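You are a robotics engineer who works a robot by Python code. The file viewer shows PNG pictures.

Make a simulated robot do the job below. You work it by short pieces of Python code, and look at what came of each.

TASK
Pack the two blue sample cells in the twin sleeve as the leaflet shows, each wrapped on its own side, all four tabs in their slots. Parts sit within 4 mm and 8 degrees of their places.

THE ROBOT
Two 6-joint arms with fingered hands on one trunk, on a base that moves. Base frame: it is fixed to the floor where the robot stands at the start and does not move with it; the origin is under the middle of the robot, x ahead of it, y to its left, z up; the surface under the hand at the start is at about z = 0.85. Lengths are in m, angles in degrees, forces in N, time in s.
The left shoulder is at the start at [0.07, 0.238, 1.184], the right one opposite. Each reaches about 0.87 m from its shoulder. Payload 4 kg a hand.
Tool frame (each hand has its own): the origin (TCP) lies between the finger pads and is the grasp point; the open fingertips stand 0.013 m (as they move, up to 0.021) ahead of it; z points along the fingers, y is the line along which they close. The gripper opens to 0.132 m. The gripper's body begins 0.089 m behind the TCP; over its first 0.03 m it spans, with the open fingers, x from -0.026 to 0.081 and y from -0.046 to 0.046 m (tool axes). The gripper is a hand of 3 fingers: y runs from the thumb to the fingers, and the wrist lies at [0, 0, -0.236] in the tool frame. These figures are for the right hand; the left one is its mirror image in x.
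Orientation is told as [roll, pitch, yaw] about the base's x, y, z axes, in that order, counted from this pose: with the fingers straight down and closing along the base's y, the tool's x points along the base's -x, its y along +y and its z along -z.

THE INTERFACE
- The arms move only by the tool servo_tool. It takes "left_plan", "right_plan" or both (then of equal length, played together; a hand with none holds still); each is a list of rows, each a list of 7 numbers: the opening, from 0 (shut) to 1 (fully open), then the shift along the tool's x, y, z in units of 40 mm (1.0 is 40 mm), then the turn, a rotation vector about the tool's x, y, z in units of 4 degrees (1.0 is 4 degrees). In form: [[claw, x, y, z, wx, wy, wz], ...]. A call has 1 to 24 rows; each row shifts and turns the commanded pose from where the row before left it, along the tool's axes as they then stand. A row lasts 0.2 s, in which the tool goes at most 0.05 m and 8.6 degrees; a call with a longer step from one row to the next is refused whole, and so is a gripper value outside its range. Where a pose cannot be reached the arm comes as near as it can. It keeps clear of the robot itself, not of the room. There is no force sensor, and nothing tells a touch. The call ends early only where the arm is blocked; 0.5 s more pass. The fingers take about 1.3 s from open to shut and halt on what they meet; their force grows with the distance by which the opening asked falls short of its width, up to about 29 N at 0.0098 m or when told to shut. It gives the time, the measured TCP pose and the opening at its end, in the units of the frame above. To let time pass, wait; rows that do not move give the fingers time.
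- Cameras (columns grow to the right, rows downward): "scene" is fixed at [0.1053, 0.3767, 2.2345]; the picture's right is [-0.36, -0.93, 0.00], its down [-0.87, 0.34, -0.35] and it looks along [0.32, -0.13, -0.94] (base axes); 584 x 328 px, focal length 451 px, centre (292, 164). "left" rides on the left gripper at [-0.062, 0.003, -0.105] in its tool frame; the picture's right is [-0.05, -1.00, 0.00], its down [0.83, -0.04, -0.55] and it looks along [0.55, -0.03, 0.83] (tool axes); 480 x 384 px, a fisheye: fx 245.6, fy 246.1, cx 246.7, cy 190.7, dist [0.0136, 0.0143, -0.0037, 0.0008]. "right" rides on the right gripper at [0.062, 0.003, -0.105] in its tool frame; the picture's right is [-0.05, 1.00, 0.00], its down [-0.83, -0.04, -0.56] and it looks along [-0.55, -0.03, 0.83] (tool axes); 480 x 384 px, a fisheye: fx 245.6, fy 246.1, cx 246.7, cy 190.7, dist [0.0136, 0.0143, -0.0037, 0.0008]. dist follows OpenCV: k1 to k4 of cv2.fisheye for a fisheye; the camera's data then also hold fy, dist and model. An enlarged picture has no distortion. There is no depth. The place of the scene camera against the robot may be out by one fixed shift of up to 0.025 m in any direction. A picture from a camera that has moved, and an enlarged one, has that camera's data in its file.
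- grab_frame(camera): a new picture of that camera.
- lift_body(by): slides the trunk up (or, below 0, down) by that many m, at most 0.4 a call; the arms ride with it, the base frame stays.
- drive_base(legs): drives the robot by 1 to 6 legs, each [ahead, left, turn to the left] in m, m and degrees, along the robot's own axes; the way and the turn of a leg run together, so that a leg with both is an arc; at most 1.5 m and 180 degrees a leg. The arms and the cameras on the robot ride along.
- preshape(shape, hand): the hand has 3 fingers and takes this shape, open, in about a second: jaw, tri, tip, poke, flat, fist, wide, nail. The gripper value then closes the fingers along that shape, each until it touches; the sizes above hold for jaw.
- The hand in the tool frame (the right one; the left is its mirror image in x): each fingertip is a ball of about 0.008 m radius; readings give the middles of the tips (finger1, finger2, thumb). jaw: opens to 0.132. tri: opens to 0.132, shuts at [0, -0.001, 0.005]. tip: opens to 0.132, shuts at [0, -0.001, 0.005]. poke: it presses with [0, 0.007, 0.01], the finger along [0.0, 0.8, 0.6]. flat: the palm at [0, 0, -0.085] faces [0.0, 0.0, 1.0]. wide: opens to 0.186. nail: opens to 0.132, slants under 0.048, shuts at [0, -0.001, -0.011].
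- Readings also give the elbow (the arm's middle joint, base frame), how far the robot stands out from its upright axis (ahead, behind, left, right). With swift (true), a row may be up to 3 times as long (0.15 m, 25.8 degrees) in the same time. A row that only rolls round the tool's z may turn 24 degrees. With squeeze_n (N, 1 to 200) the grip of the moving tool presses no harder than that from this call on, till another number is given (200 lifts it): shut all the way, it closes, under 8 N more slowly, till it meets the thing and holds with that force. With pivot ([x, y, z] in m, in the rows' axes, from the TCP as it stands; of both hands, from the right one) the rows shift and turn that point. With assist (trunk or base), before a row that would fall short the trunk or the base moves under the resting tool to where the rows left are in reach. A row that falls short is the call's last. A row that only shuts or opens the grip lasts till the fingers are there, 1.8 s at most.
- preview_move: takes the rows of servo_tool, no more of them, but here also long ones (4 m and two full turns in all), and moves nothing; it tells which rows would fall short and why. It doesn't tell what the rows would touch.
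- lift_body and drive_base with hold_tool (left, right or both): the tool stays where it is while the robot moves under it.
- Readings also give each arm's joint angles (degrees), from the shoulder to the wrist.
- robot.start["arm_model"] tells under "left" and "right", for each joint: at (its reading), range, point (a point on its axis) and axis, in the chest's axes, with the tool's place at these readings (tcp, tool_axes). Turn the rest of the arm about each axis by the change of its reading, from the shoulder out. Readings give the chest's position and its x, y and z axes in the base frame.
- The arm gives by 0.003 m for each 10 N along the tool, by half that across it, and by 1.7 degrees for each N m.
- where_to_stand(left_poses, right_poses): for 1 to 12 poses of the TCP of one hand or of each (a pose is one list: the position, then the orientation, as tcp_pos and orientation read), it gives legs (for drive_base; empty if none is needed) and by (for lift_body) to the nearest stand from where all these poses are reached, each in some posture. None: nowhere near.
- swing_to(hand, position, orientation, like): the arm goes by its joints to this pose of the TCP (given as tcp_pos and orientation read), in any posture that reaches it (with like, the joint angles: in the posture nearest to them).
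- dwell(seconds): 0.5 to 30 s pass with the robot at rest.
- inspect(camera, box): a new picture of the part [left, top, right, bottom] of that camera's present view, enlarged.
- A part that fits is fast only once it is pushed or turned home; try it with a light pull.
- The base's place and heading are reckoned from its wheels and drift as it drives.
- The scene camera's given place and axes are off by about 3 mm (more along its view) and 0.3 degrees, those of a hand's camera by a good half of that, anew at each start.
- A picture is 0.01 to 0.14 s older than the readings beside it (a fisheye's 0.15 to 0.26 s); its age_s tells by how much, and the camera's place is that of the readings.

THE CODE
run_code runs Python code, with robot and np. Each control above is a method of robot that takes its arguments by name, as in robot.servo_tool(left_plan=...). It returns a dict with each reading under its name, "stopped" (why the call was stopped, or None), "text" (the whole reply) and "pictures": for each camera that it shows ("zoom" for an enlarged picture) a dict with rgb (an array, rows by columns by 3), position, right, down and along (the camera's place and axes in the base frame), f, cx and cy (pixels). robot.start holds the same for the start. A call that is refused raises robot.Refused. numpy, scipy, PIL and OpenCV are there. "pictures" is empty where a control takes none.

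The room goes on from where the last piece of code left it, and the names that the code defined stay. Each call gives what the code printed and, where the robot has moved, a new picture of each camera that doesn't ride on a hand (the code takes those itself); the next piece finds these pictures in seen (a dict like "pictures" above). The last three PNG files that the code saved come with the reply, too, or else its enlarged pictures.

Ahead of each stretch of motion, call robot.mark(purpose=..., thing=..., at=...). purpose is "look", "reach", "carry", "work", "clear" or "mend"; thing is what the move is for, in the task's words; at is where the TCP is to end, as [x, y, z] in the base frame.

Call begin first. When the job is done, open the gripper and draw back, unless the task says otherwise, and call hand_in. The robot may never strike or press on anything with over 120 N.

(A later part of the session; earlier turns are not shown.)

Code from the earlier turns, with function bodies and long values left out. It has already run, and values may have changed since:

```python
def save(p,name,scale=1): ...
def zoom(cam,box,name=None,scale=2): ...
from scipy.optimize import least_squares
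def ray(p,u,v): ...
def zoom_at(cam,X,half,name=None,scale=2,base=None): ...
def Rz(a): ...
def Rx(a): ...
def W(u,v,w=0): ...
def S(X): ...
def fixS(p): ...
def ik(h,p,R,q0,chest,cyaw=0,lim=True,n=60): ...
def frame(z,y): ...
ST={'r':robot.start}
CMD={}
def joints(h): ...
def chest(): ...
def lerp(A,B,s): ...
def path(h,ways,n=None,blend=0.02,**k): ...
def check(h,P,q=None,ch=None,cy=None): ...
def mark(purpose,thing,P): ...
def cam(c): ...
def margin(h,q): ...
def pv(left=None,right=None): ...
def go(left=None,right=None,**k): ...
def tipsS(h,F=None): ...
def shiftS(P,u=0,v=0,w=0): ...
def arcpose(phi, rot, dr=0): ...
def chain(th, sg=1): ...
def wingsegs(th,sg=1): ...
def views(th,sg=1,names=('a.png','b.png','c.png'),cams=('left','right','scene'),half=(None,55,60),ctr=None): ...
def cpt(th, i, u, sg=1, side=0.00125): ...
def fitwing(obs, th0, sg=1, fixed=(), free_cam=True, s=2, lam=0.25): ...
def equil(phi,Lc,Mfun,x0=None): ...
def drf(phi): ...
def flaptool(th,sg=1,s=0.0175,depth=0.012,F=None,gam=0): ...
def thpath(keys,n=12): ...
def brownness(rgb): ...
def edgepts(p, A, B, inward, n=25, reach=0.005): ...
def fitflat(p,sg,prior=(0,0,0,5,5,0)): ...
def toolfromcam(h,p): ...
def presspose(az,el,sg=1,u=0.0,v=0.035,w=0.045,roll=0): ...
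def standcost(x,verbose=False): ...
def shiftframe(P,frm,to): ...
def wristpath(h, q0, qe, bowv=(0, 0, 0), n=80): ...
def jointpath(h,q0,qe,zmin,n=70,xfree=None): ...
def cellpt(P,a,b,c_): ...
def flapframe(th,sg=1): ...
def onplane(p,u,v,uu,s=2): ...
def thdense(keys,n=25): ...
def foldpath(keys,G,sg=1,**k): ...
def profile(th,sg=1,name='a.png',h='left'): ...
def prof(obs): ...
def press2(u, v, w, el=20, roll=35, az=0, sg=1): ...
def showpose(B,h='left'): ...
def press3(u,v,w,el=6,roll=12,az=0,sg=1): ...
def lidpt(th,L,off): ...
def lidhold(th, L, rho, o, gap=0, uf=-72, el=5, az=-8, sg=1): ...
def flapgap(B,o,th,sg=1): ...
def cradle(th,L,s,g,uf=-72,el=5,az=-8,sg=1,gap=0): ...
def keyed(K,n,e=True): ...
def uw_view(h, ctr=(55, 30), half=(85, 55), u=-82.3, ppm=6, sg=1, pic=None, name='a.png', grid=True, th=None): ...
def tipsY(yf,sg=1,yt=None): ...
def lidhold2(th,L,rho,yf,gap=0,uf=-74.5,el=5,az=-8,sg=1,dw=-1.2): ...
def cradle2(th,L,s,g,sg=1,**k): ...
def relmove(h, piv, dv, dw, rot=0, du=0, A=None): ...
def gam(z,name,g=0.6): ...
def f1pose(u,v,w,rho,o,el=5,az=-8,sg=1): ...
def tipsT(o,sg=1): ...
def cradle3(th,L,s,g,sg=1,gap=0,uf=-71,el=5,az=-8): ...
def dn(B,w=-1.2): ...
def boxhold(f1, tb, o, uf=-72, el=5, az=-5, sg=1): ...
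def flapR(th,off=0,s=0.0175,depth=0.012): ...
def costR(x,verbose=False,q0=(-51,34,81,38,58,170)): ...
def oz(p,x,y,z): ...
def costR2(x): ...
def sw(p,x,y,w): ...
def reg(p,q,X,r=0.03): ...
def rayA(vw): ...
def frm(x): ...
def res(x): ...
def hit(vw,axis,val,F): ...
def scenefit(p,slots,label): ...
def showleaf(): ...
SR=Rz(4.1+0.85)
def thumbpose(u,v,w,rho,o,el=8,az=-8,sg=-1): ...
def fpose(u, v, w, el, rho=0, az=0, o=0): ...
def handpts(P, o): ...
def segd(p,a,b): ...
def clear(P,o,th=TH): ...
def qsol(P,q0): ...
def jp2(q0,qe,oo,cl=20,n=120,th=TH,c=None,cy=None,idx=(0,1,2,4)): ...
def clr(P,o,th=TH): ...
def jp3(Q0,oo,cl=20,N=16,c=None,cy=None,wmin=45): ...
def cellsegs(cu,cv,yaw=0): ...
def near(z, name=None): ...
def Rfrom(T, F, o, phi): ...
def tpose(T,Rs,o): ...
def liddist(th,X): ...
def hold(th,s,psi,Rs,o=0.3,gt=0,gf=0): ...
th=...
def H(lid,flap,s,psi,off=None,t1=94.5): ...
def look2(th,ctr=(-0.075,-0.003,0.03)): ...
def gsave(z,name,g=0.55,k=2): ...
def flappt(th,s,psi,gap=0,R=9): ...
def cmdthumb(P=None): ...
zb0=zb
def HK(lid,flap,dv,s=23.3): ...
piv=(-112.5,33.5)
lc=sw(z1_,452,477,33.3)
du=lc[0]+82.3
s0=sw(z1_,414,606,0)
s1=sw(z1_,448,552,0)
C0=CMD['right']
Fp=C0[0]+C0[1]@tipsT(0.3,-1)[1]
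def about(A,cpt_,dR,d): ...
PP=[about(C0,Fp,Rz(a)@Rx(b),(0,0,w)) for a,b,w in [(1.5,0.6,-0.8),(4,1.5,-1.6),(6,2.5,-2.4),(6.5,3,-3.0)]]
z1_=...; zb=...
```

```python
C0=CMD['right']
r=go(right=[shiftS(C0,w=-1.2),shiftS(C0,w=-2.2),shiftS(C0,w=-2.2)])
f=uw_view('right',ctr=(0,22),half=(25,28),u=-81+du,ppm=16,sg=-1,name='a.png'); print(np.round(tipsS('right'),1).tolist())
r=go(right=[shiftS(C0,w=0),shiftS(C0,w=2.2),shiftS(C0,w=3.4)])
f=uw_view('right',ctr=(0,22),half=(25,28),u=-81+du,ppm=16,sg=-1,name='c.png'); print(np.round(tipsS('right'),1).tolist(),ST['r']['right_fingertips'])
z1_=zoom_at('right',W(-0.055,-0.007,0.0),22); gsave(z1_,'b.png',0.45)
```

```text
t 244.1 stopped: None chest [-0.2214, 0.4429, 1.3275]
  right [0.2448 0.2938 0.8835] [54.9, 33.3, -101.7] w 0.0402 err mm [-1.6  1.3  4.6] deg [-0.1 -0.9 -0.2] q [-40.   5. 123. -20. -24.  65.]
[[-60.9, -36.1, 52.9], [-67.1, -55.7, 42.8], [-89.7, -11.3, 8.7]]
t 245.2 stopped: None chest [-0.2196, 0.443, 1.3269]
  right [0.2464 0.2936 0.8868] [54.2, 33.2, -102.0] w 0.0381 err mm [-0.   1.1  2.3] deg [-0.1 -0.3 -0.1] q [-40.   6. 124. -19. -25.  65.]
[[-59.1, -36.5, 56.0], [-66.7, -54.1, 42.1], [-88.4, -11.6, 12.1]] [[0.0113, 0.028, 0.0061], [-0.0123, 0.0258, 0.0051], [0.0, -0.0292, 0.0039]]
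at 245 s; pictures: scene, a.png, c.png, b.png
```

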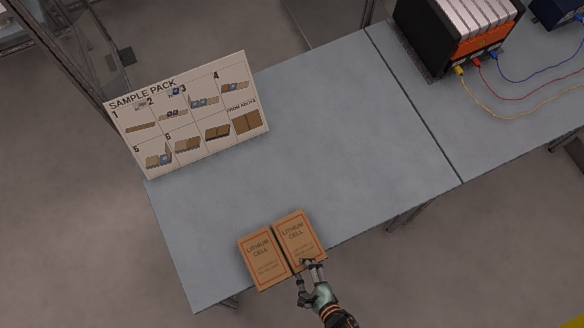

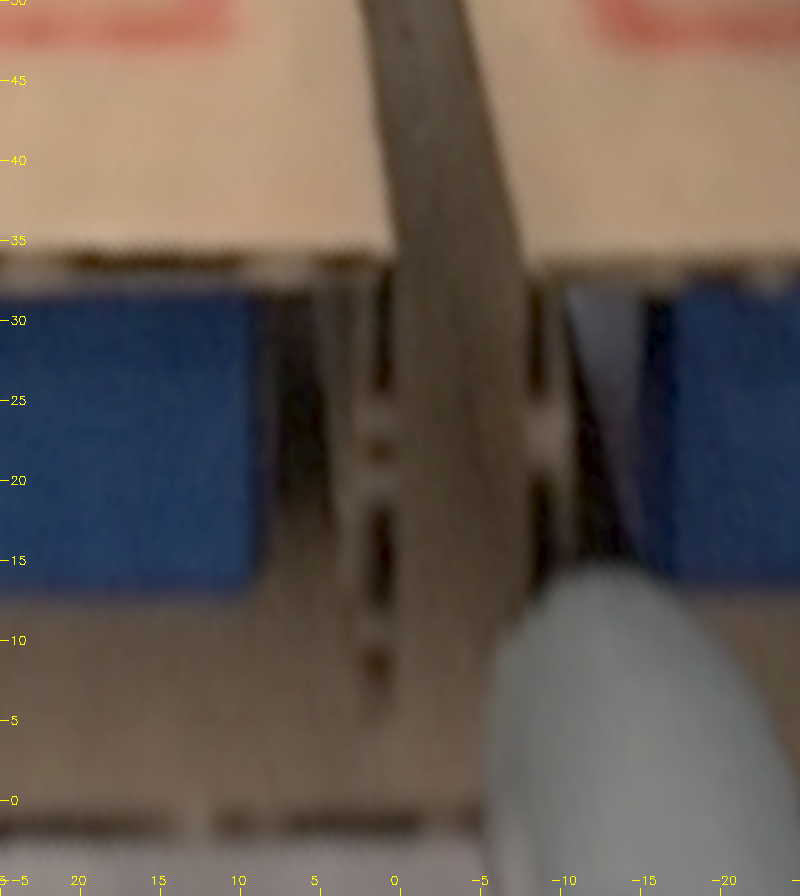

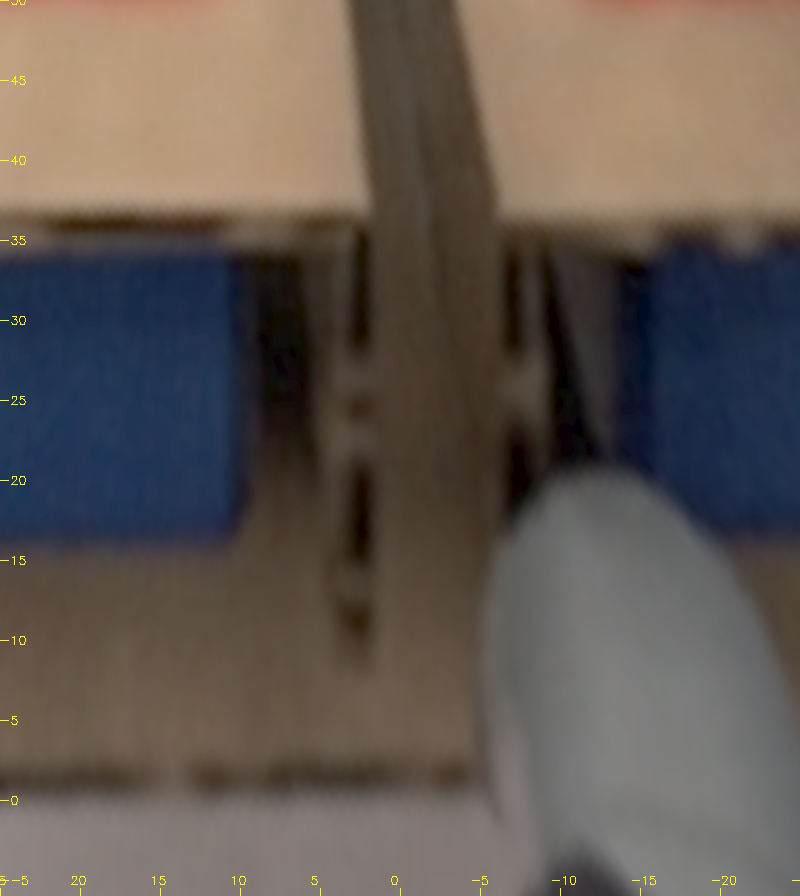

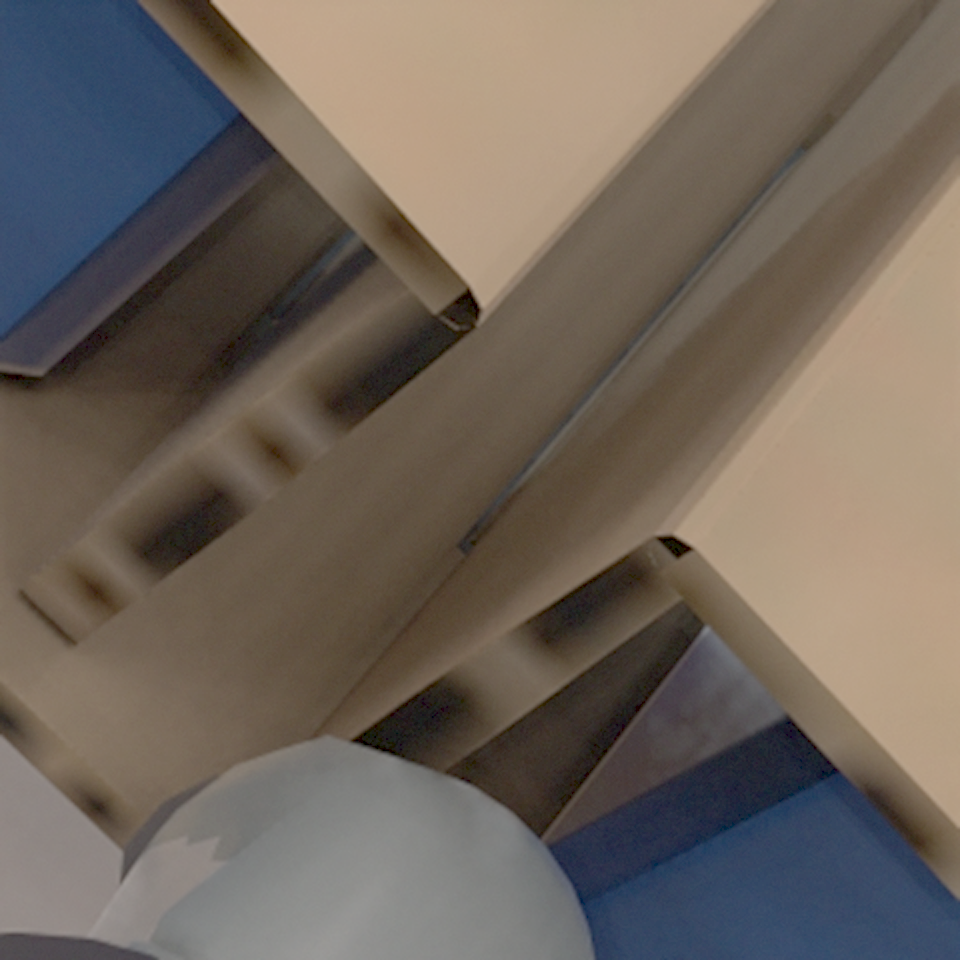

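```python
def pushpose(u,w,el,o=0.7,v=0):
    # camera away from the robot; thumb to the left; the leading finger's and the thumb's fronts both at u
    e=np.radians(el); z=np.array([np.cos(e),0,-np.sin(e)]); t=tipsT(o,-1)*1000; R0=frame(z,np.array([0,-1.,0]))
    def res(x):
        R=Rz(x[0])@Rx(x[1])@R0; d=R@(t[0]-t[2]); return [d[0]-1,d[2]]
    x=least_squares(res,[0,0]).x; R=Rz(x[0])@Rx(x[1])@R0
    p=np.array([u-8.5,v,w])-R@(t[0]+t[2])/2; return W(*(p/1000)),SR@R
c,cy=chest()
for el in (60,70,78):
  for u in (-90,-20,62):
    P=pushpose(u,24,el); q,e=ik('right',*P,joints('right'),c,cy,lim=False); print(el,u,np.round(q),round(margin('right',q)),np.round([S(P[0]+P[1]@t)*1000 for t in tipsT(0.7,-1)],1).tolist())
```

```text
60 -90 [-26.  -8. 132. -11. -75. 103.] 1 [[-98.0, -54.8, 24.0], [-118.6, -52.3, 12.0], [-99.0, 54.8, 24.0]]
60 -20 [-13.  -1. 122.  -7. -79. 107.] 8 [[-28.0, -54.8, 24.0], [-48.6, -52.3, 12.0], [-29.0, 54.8, 24.0]]
60 62 [  1.   3. 107.  -4. -80. 109.] 13 [[54.0, -54.8, 24.0], [33.4, -52.3, 12.0], [53.0, 54.8, 24.0]]
70 -90 [-18.  -4. 129.  -8. -92. 104.] 5 [[-98.0, -54.8, 24.0], [-120.4, -52.4, 15.8], [-99.0, 54.8, 24.0]]
70 -20 [ -5.   1. 118.  -4. -93. 108.] 11 [[-28.0, -54.8, 24.0], [-50.4, -52.4, 15.8], [-29.0, 54.8, 24.0]]
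70 62 [  9.   4. 102.  -0. -92. 108.] 14 [[54.0, -54.8, 24.0], [31.6, -52.4, 15.8], [53.0, 54.8, 24.0]]
78 -90 [ -11.   -2.  126.   -5. -103.  106.] 8 [[-98.0, -54.8, 24.0], [-121.4, -52.4, 19.0], [-99.0, 54.8, 24.0]]
78 -20 [   1.    3.  113.   -0. -103.  108.] 12 [[-28.0, -54.8, 24.0], [-51.4, -52.4, 19.0], [-29.0, 54.8, 24.0]]
78 62 [ 15.   5.  96.   2. -99. 108.] 14 [[54.0, -54.8, 24.0], [30.6, -52.4, 19.0], [53.0, 54.8, 24.0]]
at 245 s; pictures: none, as the robot has not moved
```

```python
THc=np.array([94.,86,90]); C0=CMD['right']
Ppush=pushpose(-94,27,75,v=-3)
mid=shiftS(lerp(C0,Ppush,0.45),-10,0,12)
PP=path('right',[shiftS(lerp(C0,Ppush,0.08),-7,0,11),mid,Ppush],n=12,blend=0.012)
oo=np.interp(np.arange(12),[0,1,8,11],[0.34,0.4,0.7,0.7])
for P,o in zip(PP,oo): print(np.round([S(P[0]+P[1]@t)*1000 for t in tipsT(o,-1)]).tolist(),round(o,2),clear(P,o,THc))
Q=check('right',PP); ok=pv(right=PP)
```

```text
[[-60.0, -39.0, 58.0], [-67.0, -58.0, 45.0], [-91.0, -11.0, 11.0]] 0.34 (np.float64(0.1), 'R', 9)
[[-64.0, -41.0, 66.0], [-72.0, -60.0, 53.0], [-99.0, -5.0, 17.0]] 0.4 (np.float64(6.6), 'R', 18)
[[-68.0, -44.0, 67.0], [-78.0, -61.0, 53.0], [-105.0, 2.0, 19.0]] 0.44 (np.float64(8.7), 'R', 9)
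[[-71.0, -47.0, 65.0], [-84.0, -62.0, 51.0], [-109.0, 10.0, 21.0]] 0.49 (np.float64(6.8), 'R', 9)
[[-75.0, -50.0, 63.0], [-90.0, -63.0, 49.0], [-113.0, 17.0, 23.0]] 0.53 (np.float64(6.6), 'R', 9)
[[-79.0, -53.0, 58.0], [-96.0, -63.0, 45.0], [-114.0, 25.0, 24.0]] 0.57 (np.float64(7.6), 'R', 9)
[[-82.0, -56.0, 52.0], [-101.0, -64.0, 40.0], [-113.0, 33.0, 25.0]] 0.61 (np.float64(7.4), 'R', 0)
[[-86.0, -59.0, 45.0], [-107.0, -63.0, 34.0], [-111.0, 40.0, 25.0]] 0.66 (np.float64(1.4), 'R', 0)
[[-92.0, -61.0, 38.0], [-114.0, -63.0, 29.0], [-109.0, 47.0, 26.0]] 0.7 (np.float64(-0.0), 'R', 0)
[[-98.0, -59.0, 31.0], [-120.0, -59.0, 24.0], [-105.0, 50.0, 27.0]] 0.7 (np.float64(5.3), 'R', 0)
[[-101.0, -58.0, 28.0], [-124.0, -56.0, 21.0], [-103.0, 51.0, 27.0]] 0.7 (np.float64(9.6), 'R', 0)
[[-102.0, -58.0, 27.0], [-125.0, -55.0, 21.0], [-103.0, 52.0, 27.0]] 0.7 (np.float64(10.7), 'R', 0)
right n 12 min margin -1 at 6 [-28. -11. 134. -17. -73.  78.] end [-14.  -2. 128.  -5. -99. 106.] max dq 9.0 err 0.0000
right right hand would fall short: row 6, 7, 8, 9, 10, 11 (row 6: the arm would meet the robot's body; short by 0.004 m and 8.0 degrees; another posture of the arm reaches the last pose; with assist the robot looks for a place from which the rows are in reach)
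at 245 s; pictures: scene
```

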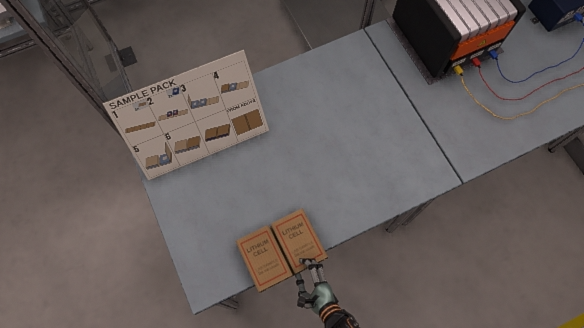

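```python
def yawed(P,a): return P[0],SR@Rz(a)@SR.T@P[1]
m1=shiftS(yawed(lerp(C0,pushpose(-80,45,35,v=-8),0.25),2),-8,-2,10)
m2=yawed(pushpose(-84,56,45,v=-10),8)
m3=yawed(pushpose(-95,52,66,v=-6),2)
PP=path('right',[shiftS(C0,-4,0,8),m1,m2,m3,Ppush],n=15,blend=0.012)
oo=np.interp(np.arange(15),[0,1,9,14],[0.34,0.4,0.7,0.7])
for P,o in zip(PP,oo): print(np.round([S(P[0]+P[1]@t)*1000 for t in tipsT(o,-1)]).tolist(),round(o,2),clear(P,o,THc))
Q=check('right',PP); print(np.round(Q[:,1])); ok=pv(right=PP)
```

```text
[[-61.0, -38.0, 60.0], [-67.0, -58.0, 47.0], [-91.0, -12.0, 12.0]] 0.34 (np.float64(1.6), 'R', 18)
[[-63.0, -42.0, 67.0], [-69.0, -60.0, 53.0], [-96.0, -7.0, 16.0]] 0.4 (np.float64(4.1), 'R', 18)
[[-66.0, -45.0, 69.0], [-73.0, -62.0, 54.0], [-100.0, -1.0, 19.0]] 0.44 (np.float64(7.5), 'R', 18)
[[-69.0, -49.0, 70.0], [-78.0, -64.0, 53.0], [-103.0, 6.0, 23.0]] 0.48 (np.float64(8.6), 'R', 9)
[[-70.0, -52.0, 69.0], [-81.0, -64.0, 51.0], [-104.0, 14.0, 28.0]] 0.51 (np.float64(6.9), 'R', 9)
[[-72.0, -55.0, 67.0], [-85.0, -65.0, 49.0], [-104.0, 22.0, 34.0]] 0.55 (np.float64(4.9), 'R', 9)
[[-75.0, -58.0, 65.0], [-89.0, -64.0, 46.0], [-104.0, 29.0, 40.0]] 0.59 (np.float64(3.8), 'R', 9)
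[[-79.0, -60.0, 61.0], [-94.0, -63.0, 43.0], [-103.0, 36.0, 47.0]] 0.62 (np.float64(4.9), 'R', 9)
[[-83.0, -61.0, 57.0], [-100.0, -62.0, 40.0], [-101.0, 42.0, 54.0]] 0.66 (np.float64(8.3), 'R', 9)
[[-89.0, -62.0, 55.0], [-108.0, -62.0, 40.0], [-102.0, 46.0, 55.0]] 0.7 (np.float64(11.3), 'R', 0)
[[-95.0, -62.0, 53.0], [-115.0, -60.0, 41.0], [-104.0, 48.0, 54.0]] 0.7 (np.float64(12.6), 'R', 0)
[[-100.0, -60.0, 51.0], [-122.0, -59.0, 41.0], [-106.0, 49.0, 51.0]] 0.7 (np.float64(14.5), 'R', 0)
[[-102.0, -59.0, 37.0], [-124.0, -57.0, 29.0], [-104.0, 51.0, 37.0]] 0.7 (np.float64(9.3), 'R', 0)
[[-102.0, -58.0, 29.0], [-125.0, -56.0, 23.0], [-103.0, 52.0, 29.0]] 0.7 (np.float64(10.0), 'R', 0)
[[-102.0, -58.0, 27.0], [-125.0, -55.0, 21.0], [-103.0, 52.0, 27.0]] 0.7 (np.float64(10.7), 'R', 0)
right n 15 min margin 4 at 10 [-27.  -2. 137.  -5. -79. 103.] end [-14.  -2. 128.  -5. -99. 106.] max dq 13.0 err 0.0000
[ 6.  5.  5.  4.  2.  2.  1.  1.  2.  1. -2. -3. -2. -2. -2.]
right every row is in reach
at 245 s; pictures: scene
```

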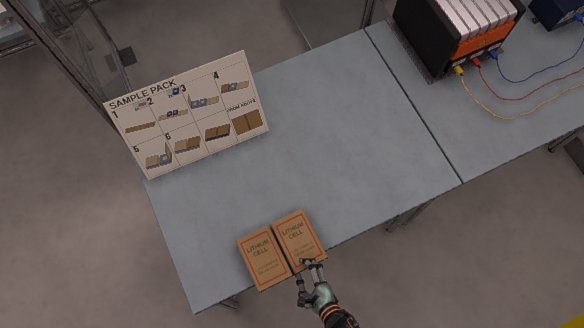

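```python
PP=path('right',[shiftS(C0,-5,0,8),shiftS(m1,w=2),shiftS(m2,w=4),m3,Ppush],n=15,blend=0.012)
if pv(right=PP):
    mark('reach','twin sleeve',PP[-1]); r=go(right=PP,ro=oo)
    pw=cam('right'); save(pw,'a.png',2)
    z7=fixS(zoom_at('scene',W(0,0,0.02),50)); save(z7,'b.png',2)
    z2_=zoom_at('right',W(0.0,-0.003,0.0),110); gsave(z2_,'c.png',0.45)
    print(np.round(tipsS('right'),1).tolist(),np.round(S(pw['position'])*1000))
```

```text
right every row is in reach
t 249.3 stopped: None chest [-0.2194, 0.4427, 1.3277]
  right [0.2155 0.3174 0.8833] [-1.2, 15.0, 179.0] w 0.0894 err mm [ 1.5 -0.1  0.5] deg [ 0. -0.  0.] q [-15.  -1. 129.  -4. -99. 106.]
[[-100.7, -58.3, 27.9], [-123.6, -55.2, 21.3], [-101.3, 52.1, 28.2]] [-77. -12. 146.]
at 249 s; pictures: scene, a.png, b.png, c.png
```

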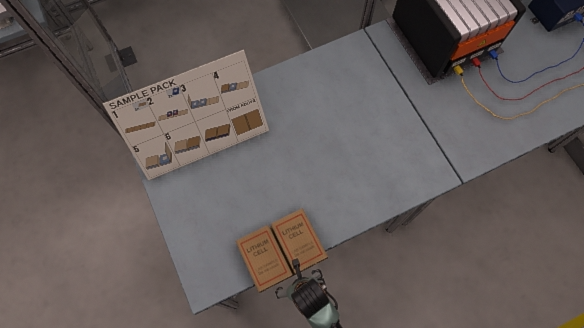

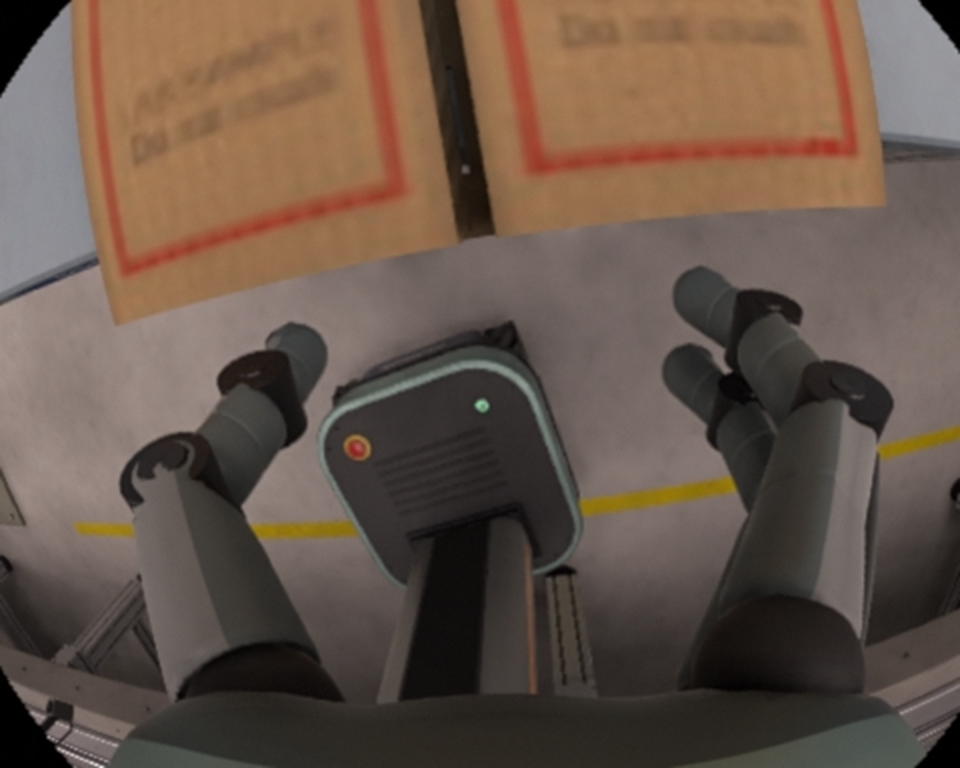

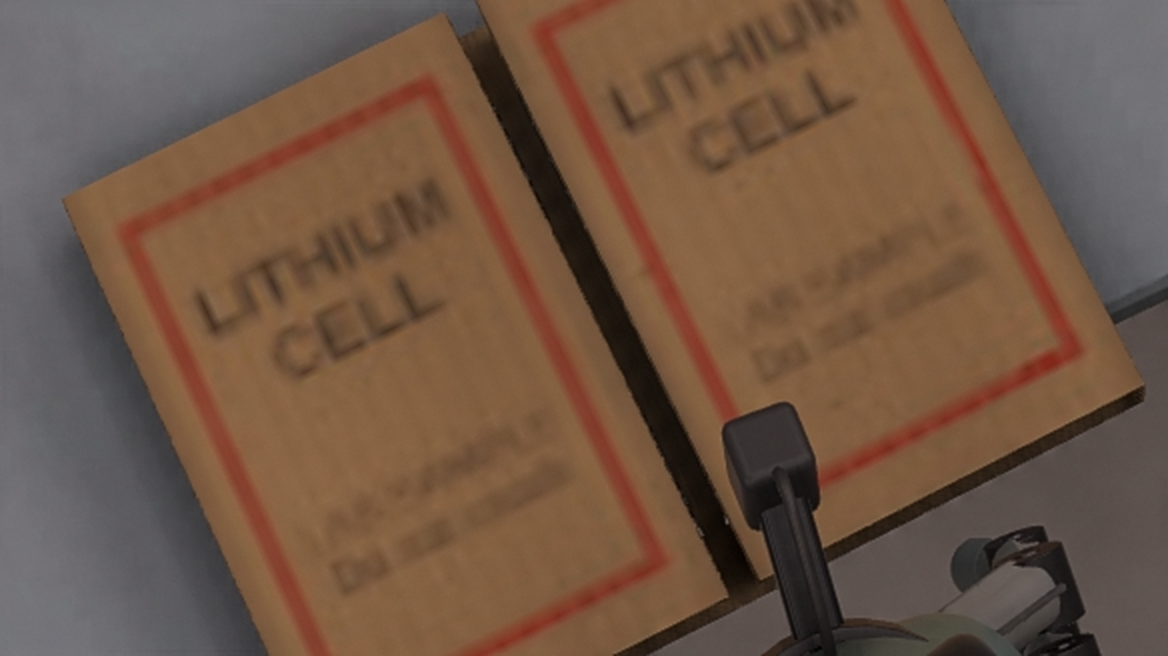

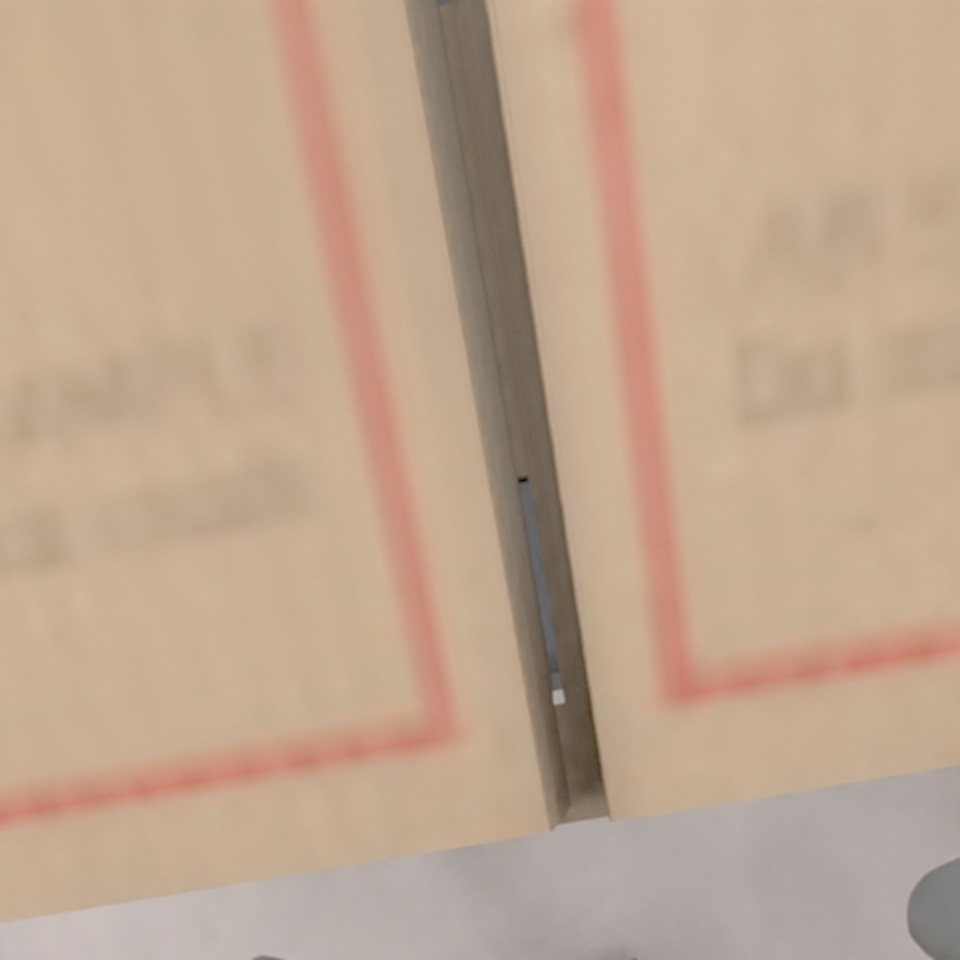

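```python
print('hand',[sw(pw,*xy,35).tolist() for xy in [(116,325),(460,240),(495,236),(885,206)]])
print('gap',sw(z2_,552,831,35),sw(z2_,613,819,35),sw(z2_,403,0,35),sw(z2_,487,0,35),'left slot edge',sw(z2_,566,703,0),sw(z2_,527,478,0),'tab face',sw(z2_,554,704,0))
print('scene',[sw(z7,*xy,35).tolist() for xy in [(62,201),(446,14),(726,597),(759,581),(1144,385)]],sw(z7,1144,400,-2.5))
print('table edge',sw(pw,0,305,-2.5),sw(pw,960,142,-2.5))
ps=fixS(cam('scene')); 
for xy in [(386,628),(925,366),(288,366),(730,57),(298,358),(538,261)]:
    d=ray(ps,xy[0]/2,xy[1]/2); print(np.round(ps['position']+d*(0.8505-ps['position'][2])/d[2],3))
```

```text
hand [[-81.6, 105.1, 35.0], [-79.9, 0.2, 35.0], [-80.2, -7.7, 35.0], [-79.7, -112.5, 35.0]]
gap [-80.8   0.2  35. ] [-80.5  -8.3  35. ] [ 3.3  1.4 35. ] [ 1.8 -7.2 35. ] left slot edge [-61.5  -2.    0. ] [-28.3  -1.3   0. ] tab face [-61.4   0.    0. ]
scene [[82.4, 112.1, 35.0], [82.9, 3.5, 35.0], [-81.3, 3.7, 35.0], [-81.4, -5.4, 35.0], [-81.1, -114.0, 35.0]] [ -80.7 -117.4   -2.5]
table edge [-57.1 225.8  -2.5] [ -54.7 -192.2   -2.5]
[0.247 0.633 0.85 ]
[ 0.316 -0.29   0.85 ]
[0.687 0.663 0.85 ]
[ 0.972 -0.245  0.85 ]
[0.695 0.645 0.85 ]
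[0.715 0.225 0.85 ]
at 249 s; pictures: none, as the robot has not moved
```

```python
st=np.cumsum([6,5,4,5,8,12,16,19,20,19,16,12,8,4]); 
PP=[pushpose(-94+s,27-3.0*s/st[-1],75,v=-4) for s in st]
Q=check('right',PP)
if pv(right=PP):
    mark('work','twin sleeve',PP[-1]); r=go(right=PP)
    pw=cam('right'); save(pw,'a.png',2)
    z8=fixS(zoom_at('scene',W(0.14,0,0.02),62)); save(z8,'b.png',2)
    print(np.round(tipsS('right'),1).tolist(),np.round(S(pw['position'])*1000))
```

```text
right n 14 min margin 8 at 0 [-13.  -1. 127.  -5. -99. 106.] end [ 12.   6.  99.   2. -97. 108.] max dq 4.0 err 0.0000
right every row is in reach
t 252.6 stopped: None chest [-0.218, 0.4423, 1.3267]
  right [0.3687 0.3302 0.8795] [-1.2, 15.0, 179.0] w 0.0923 err mm [ 1.2  0.4 -0.3] deg [ 0. -0.  0.] q [ 12.   6. 100.   2. -97. 108.]
[[53.0, -58.8, 24.1], [30.1, -55.7, 17.5], [52.6, 52.5, 23.7]] [ 77. -13. 144.]
at 253 s; pictures: scene, a.png, b.png
```

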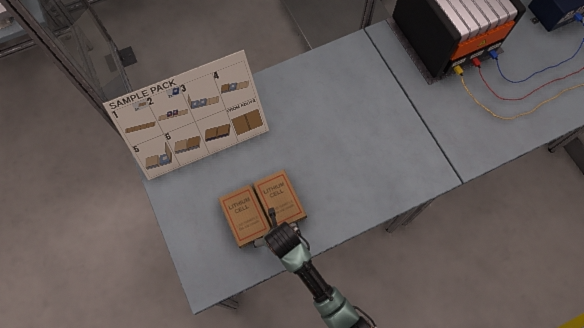

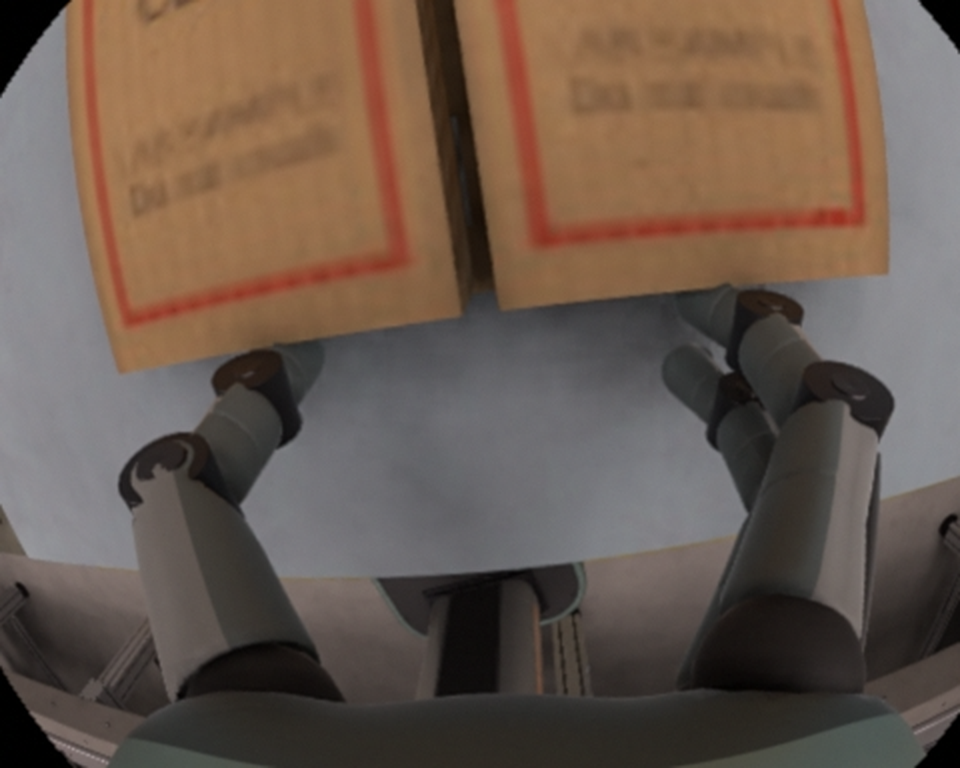

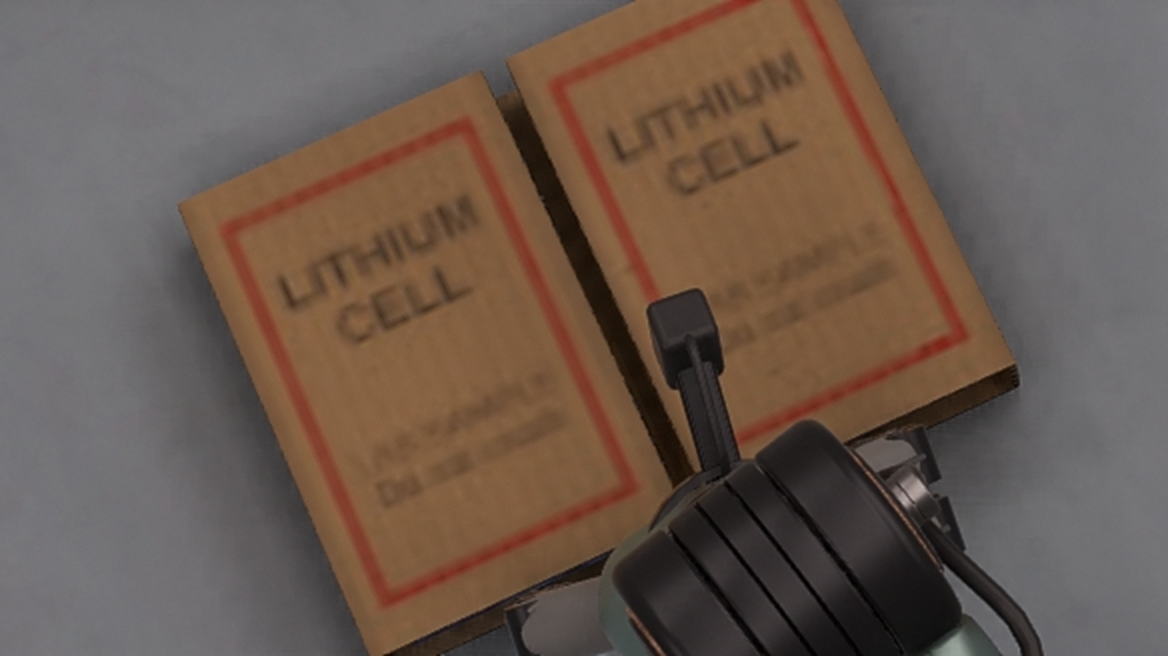

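```python
C0=CMD['right']
Pend=pushpose(-18,62,42,o=1.0,v=0)
PP=path('right',[shiftS(C0,-18,0,1),Pend],n=9,blend=0.012)
oo=np.interp(np.arange(9),[0,2,8],[0.7,0.7,1.0])
for P,o in zip(PP,oo): print(np.round([S(P[0]+P[1]@t)*1000 for t in tipsT(o,-1)]).tolist())
Q=check('right',PP)
if pv(right=PP):
    mark('clear','twin sleeve',PP[-1]); r=go(right=PP,ro=oo)
    pw=cam('right'); save(pw,'a.png',2)
    z9=fixS(zoom_at('scene',W(0.14,0,0.02),66)); save(z9,'b.png',2)
    print(np.round(S(pw['position'])*1000))
```

```text
[[47.0, -59.0, 24.0], [24.0, -56.0, 18.0], [46.0, 51.0, 24.0]]
[[30.0, -58.0, 28.0], [7.0, -56.0, 21.0], [29.0, 51.0, 28.0]]
[[21.0, -58.0, 34.0], [-1.0, -56.0, 24.0], [19.0, 52.0, 33.0]]
[[11.0, -61.0, 39.0], [-10.0, -58.0, 28.0], [10.0, 56.0, 39.0]]
[[2.0, -63.0, 45.0], [-18.0, -61.0, 32.0], [1.0, 60.0, 45.0]]
[[-7.0, -66.0, 51.0], [-26.0, -64.0, 36.0], [-9.0, 63.0, 51.0]]
[[-17.0, -69.0, 57.0], [-34.0, -67.0, 40.0], [-18.0, 67.0, 56.0]]
[[-24.0, -71.0, 61.0], [-40.0, -69.0, 44.0], [-25.0, 71.0, 61.0]]
[[-26.0, -74.0, 62.0], [-42.0, -73.0, 44.0], [-27.0, 74.0, 62.0]]
right n 9 min margin 3 at 8 [-24.  -6. 128. -13. -57. 104.] end [-24.  -6. 128. -13. -57. 104.] max dq 8.0 err 0.0000
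right every row is in reach
t 254.8 stopped: None chest [-0.22, 0.4434, 1.3274]
  right [0.2878 0.327  0.9145] [-4.5, 48.0, 178.5] w 0.131 err mm [-1.3  0.1  1. ] deg [-0.2 -0.1 -0.1] q [-24.  -6. 129. -14. -57. 105.]
[-71.  -8. 178.]
at 255 s; pictures: scene, a.png, b.png
```

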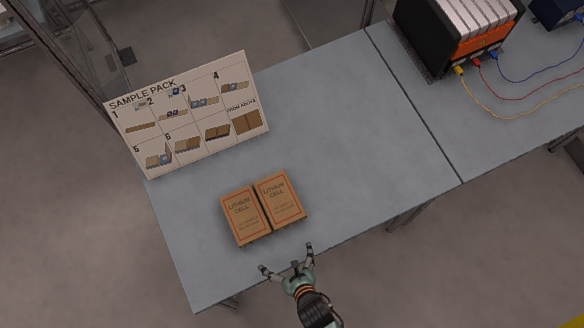

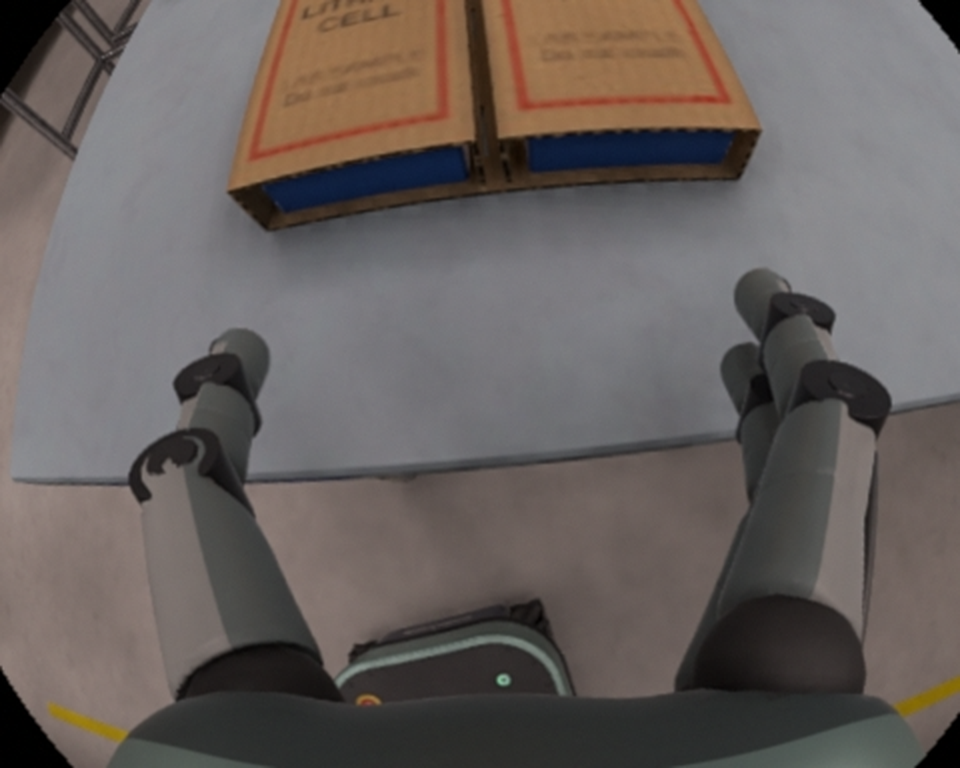

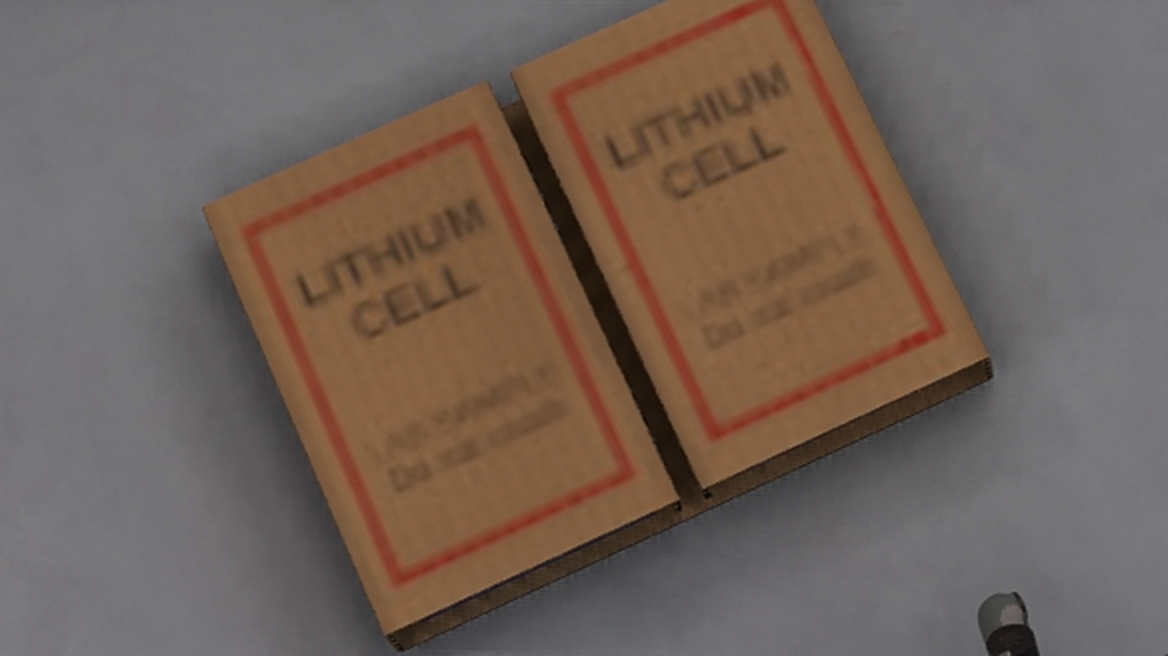

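```python
zL=zoom('right',[105,50,185,130]); gsave(zL,'a.png',0.5)
zM=zoom('right',[203,30,283,110]); gsave(zM,'b.png',0.45)
zR=zoom('right',[315,35,395,115]); gsave(zR,'c.png',0.5)
```

```text
at 255 s; pictures: a.png, b.png, c.png
```

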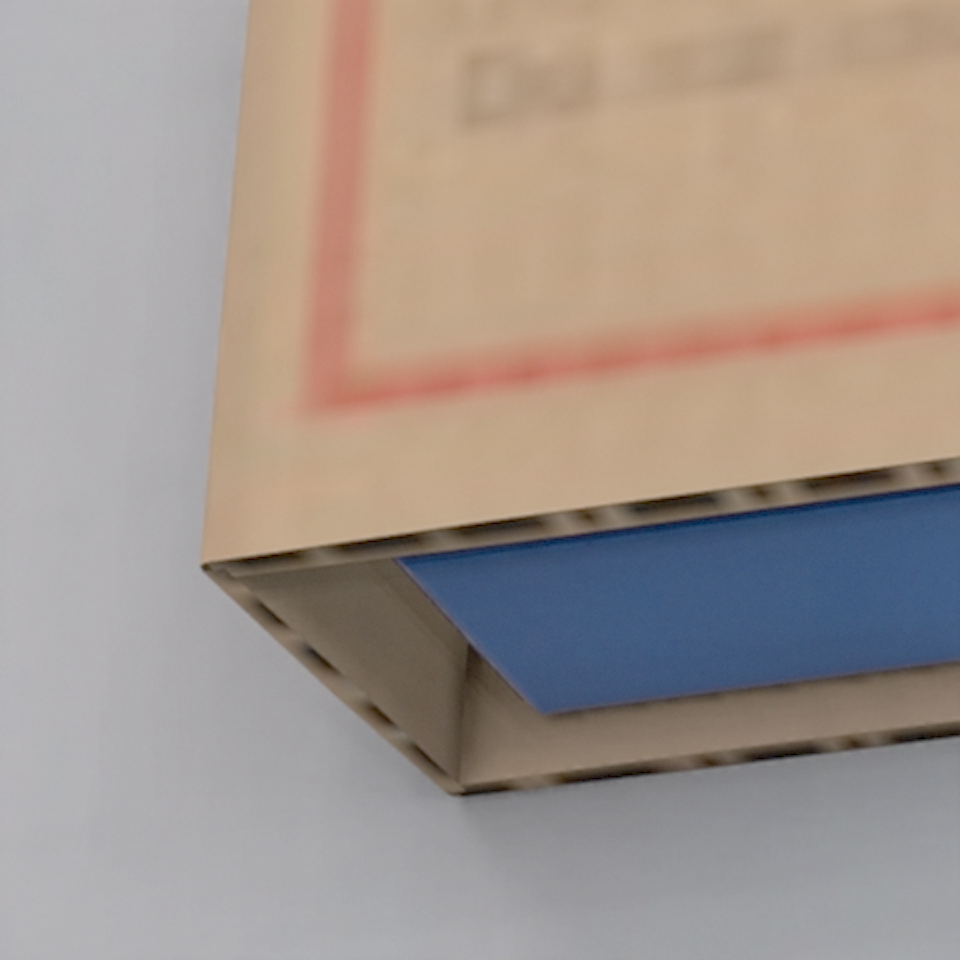

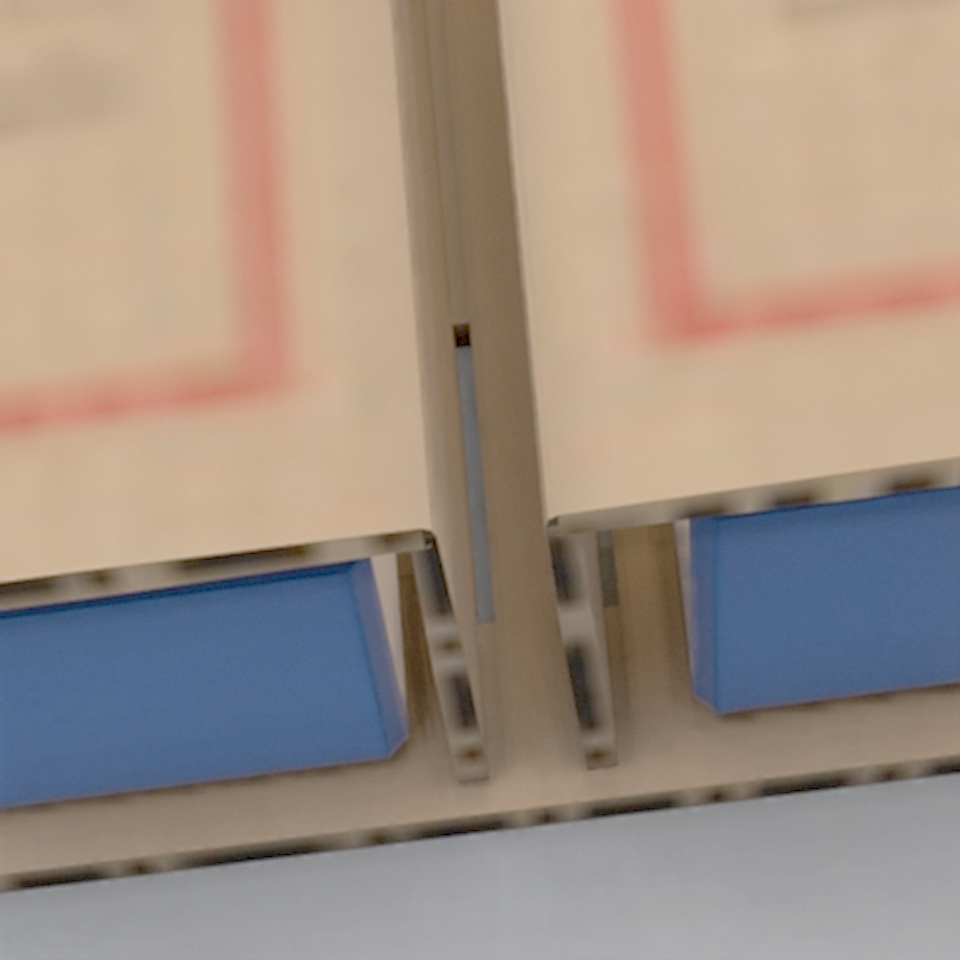

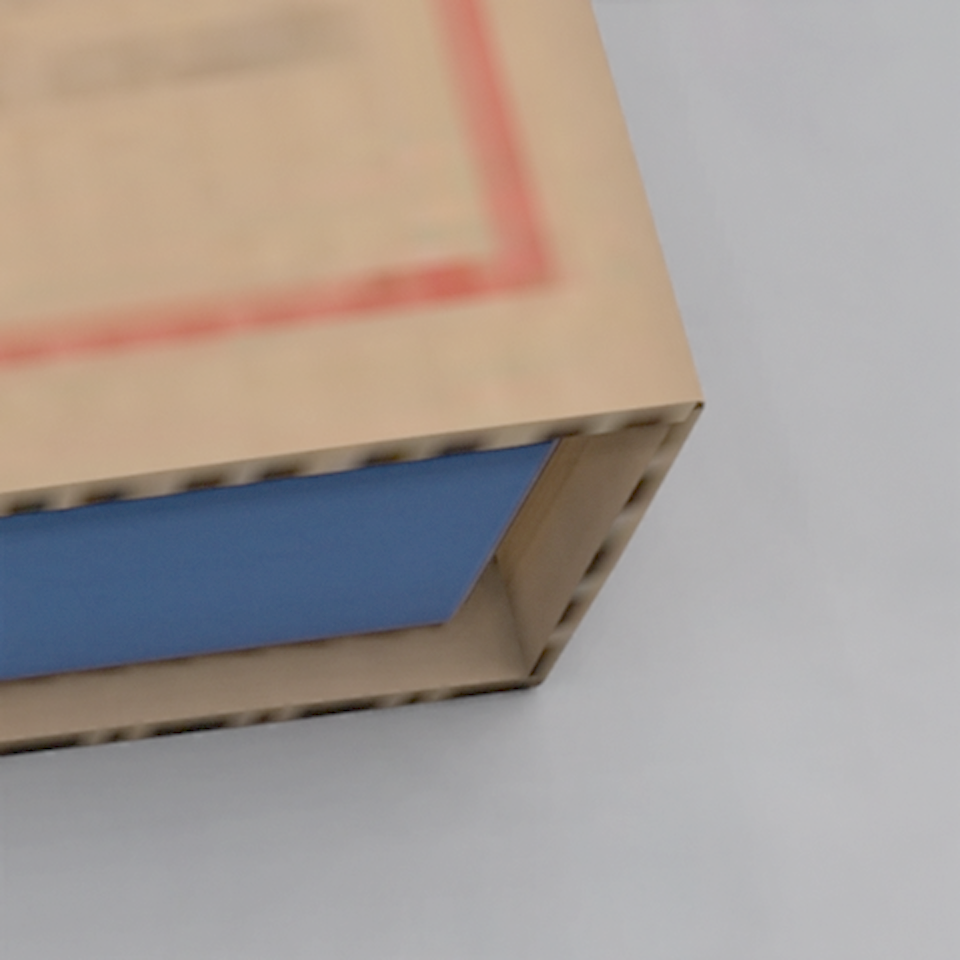

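```python
bl=sw(zL,461,787,-1.25); br=sw(zR,535,678,-1.25); print('base corners',bl,br)
ctr=(bl+br)/2; d=(bl-br)[:2]; d/=np.linalg.norm(d); ev=np.r_[d,0]; eu=np.array([d[1],-d[0],0]); print('yaw',np.degrees(np.arctan2(eu[1],eu[0])),'width',np.linalg.norm(bl-br))
def rel(X): e=X-ctr; return np.round([e@eu-82.3,e@ev,X[2]],1)
def onend(z,x,y,uu=-82.3):
    r_=ray(z,x/2,y/2)@SR; p=S(z['position'])*1000; t=((uu+82.3)-(p-ctr)@eu)/(r_@eu); return rel(p+t*r_)
print('base edge mid',rel(sw(zM,540,812,0)))
print('left cell',rel(sw(zL,540,712,2)),rel(sw(zM,390,757,2)),'right cell',rel(sw(zM,720,711,2)),rel(sw(zR,446,622,2)))
print('inner faces',rel(sw(zM,407,737,2)),rel(sw(zM,694,693,2)))
print('left top',onend(zL,212,569),onend(zM,425,541),'right top',onend(zM,556,526),onend(zR,697,408))
print('flap ends',onend(zM,472,781,-79.3),onend(zM,602,768,-79.3),'slots',rel(sw(zM,494,622,0)),rel(sw(zM,618,606,0)))
zF=zoom('right',[215,0,265,50]); gsave(zF,'a.png',0.4)
zs=fixS(zoom_at('scene',W(0.14,0,0.02),32)); gsave(zs,'b.png',0.4)
zl=zoom('scene',[95,45,275,185]); save(zl,'c.png',2)
```

```text
base corners [ 62.3 106.1  -1.2] [  59.8 -118.6   -1.2]
yaw -0.6374434305457053 width 224.71390700176968
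base edge mid [-83.3   1.3   0. ]
left cell [-77.  102.1   2. ] [-77.   14.5   2. ] right cell [-76.6 -15.7   2. ] [ -76.5 -103.     2. ]
inner faces [-75.1  12.8   2. ] [-74.4 -13.6   2. ]
left top [-82.3 114.7  33. ] [-82.3   7.5  32.8] right top [-82.3  -2.6  32.6] [ -82.3 -110.7   33.1]
flap ends [-79.3   7.3   0.3] [-79.3  -4.6  -0.2] slots [-62.3   4.1   0. ] [-62.4  -7.6   0. ]
at 255 s; pictures: a.png, b.png, c.png
```

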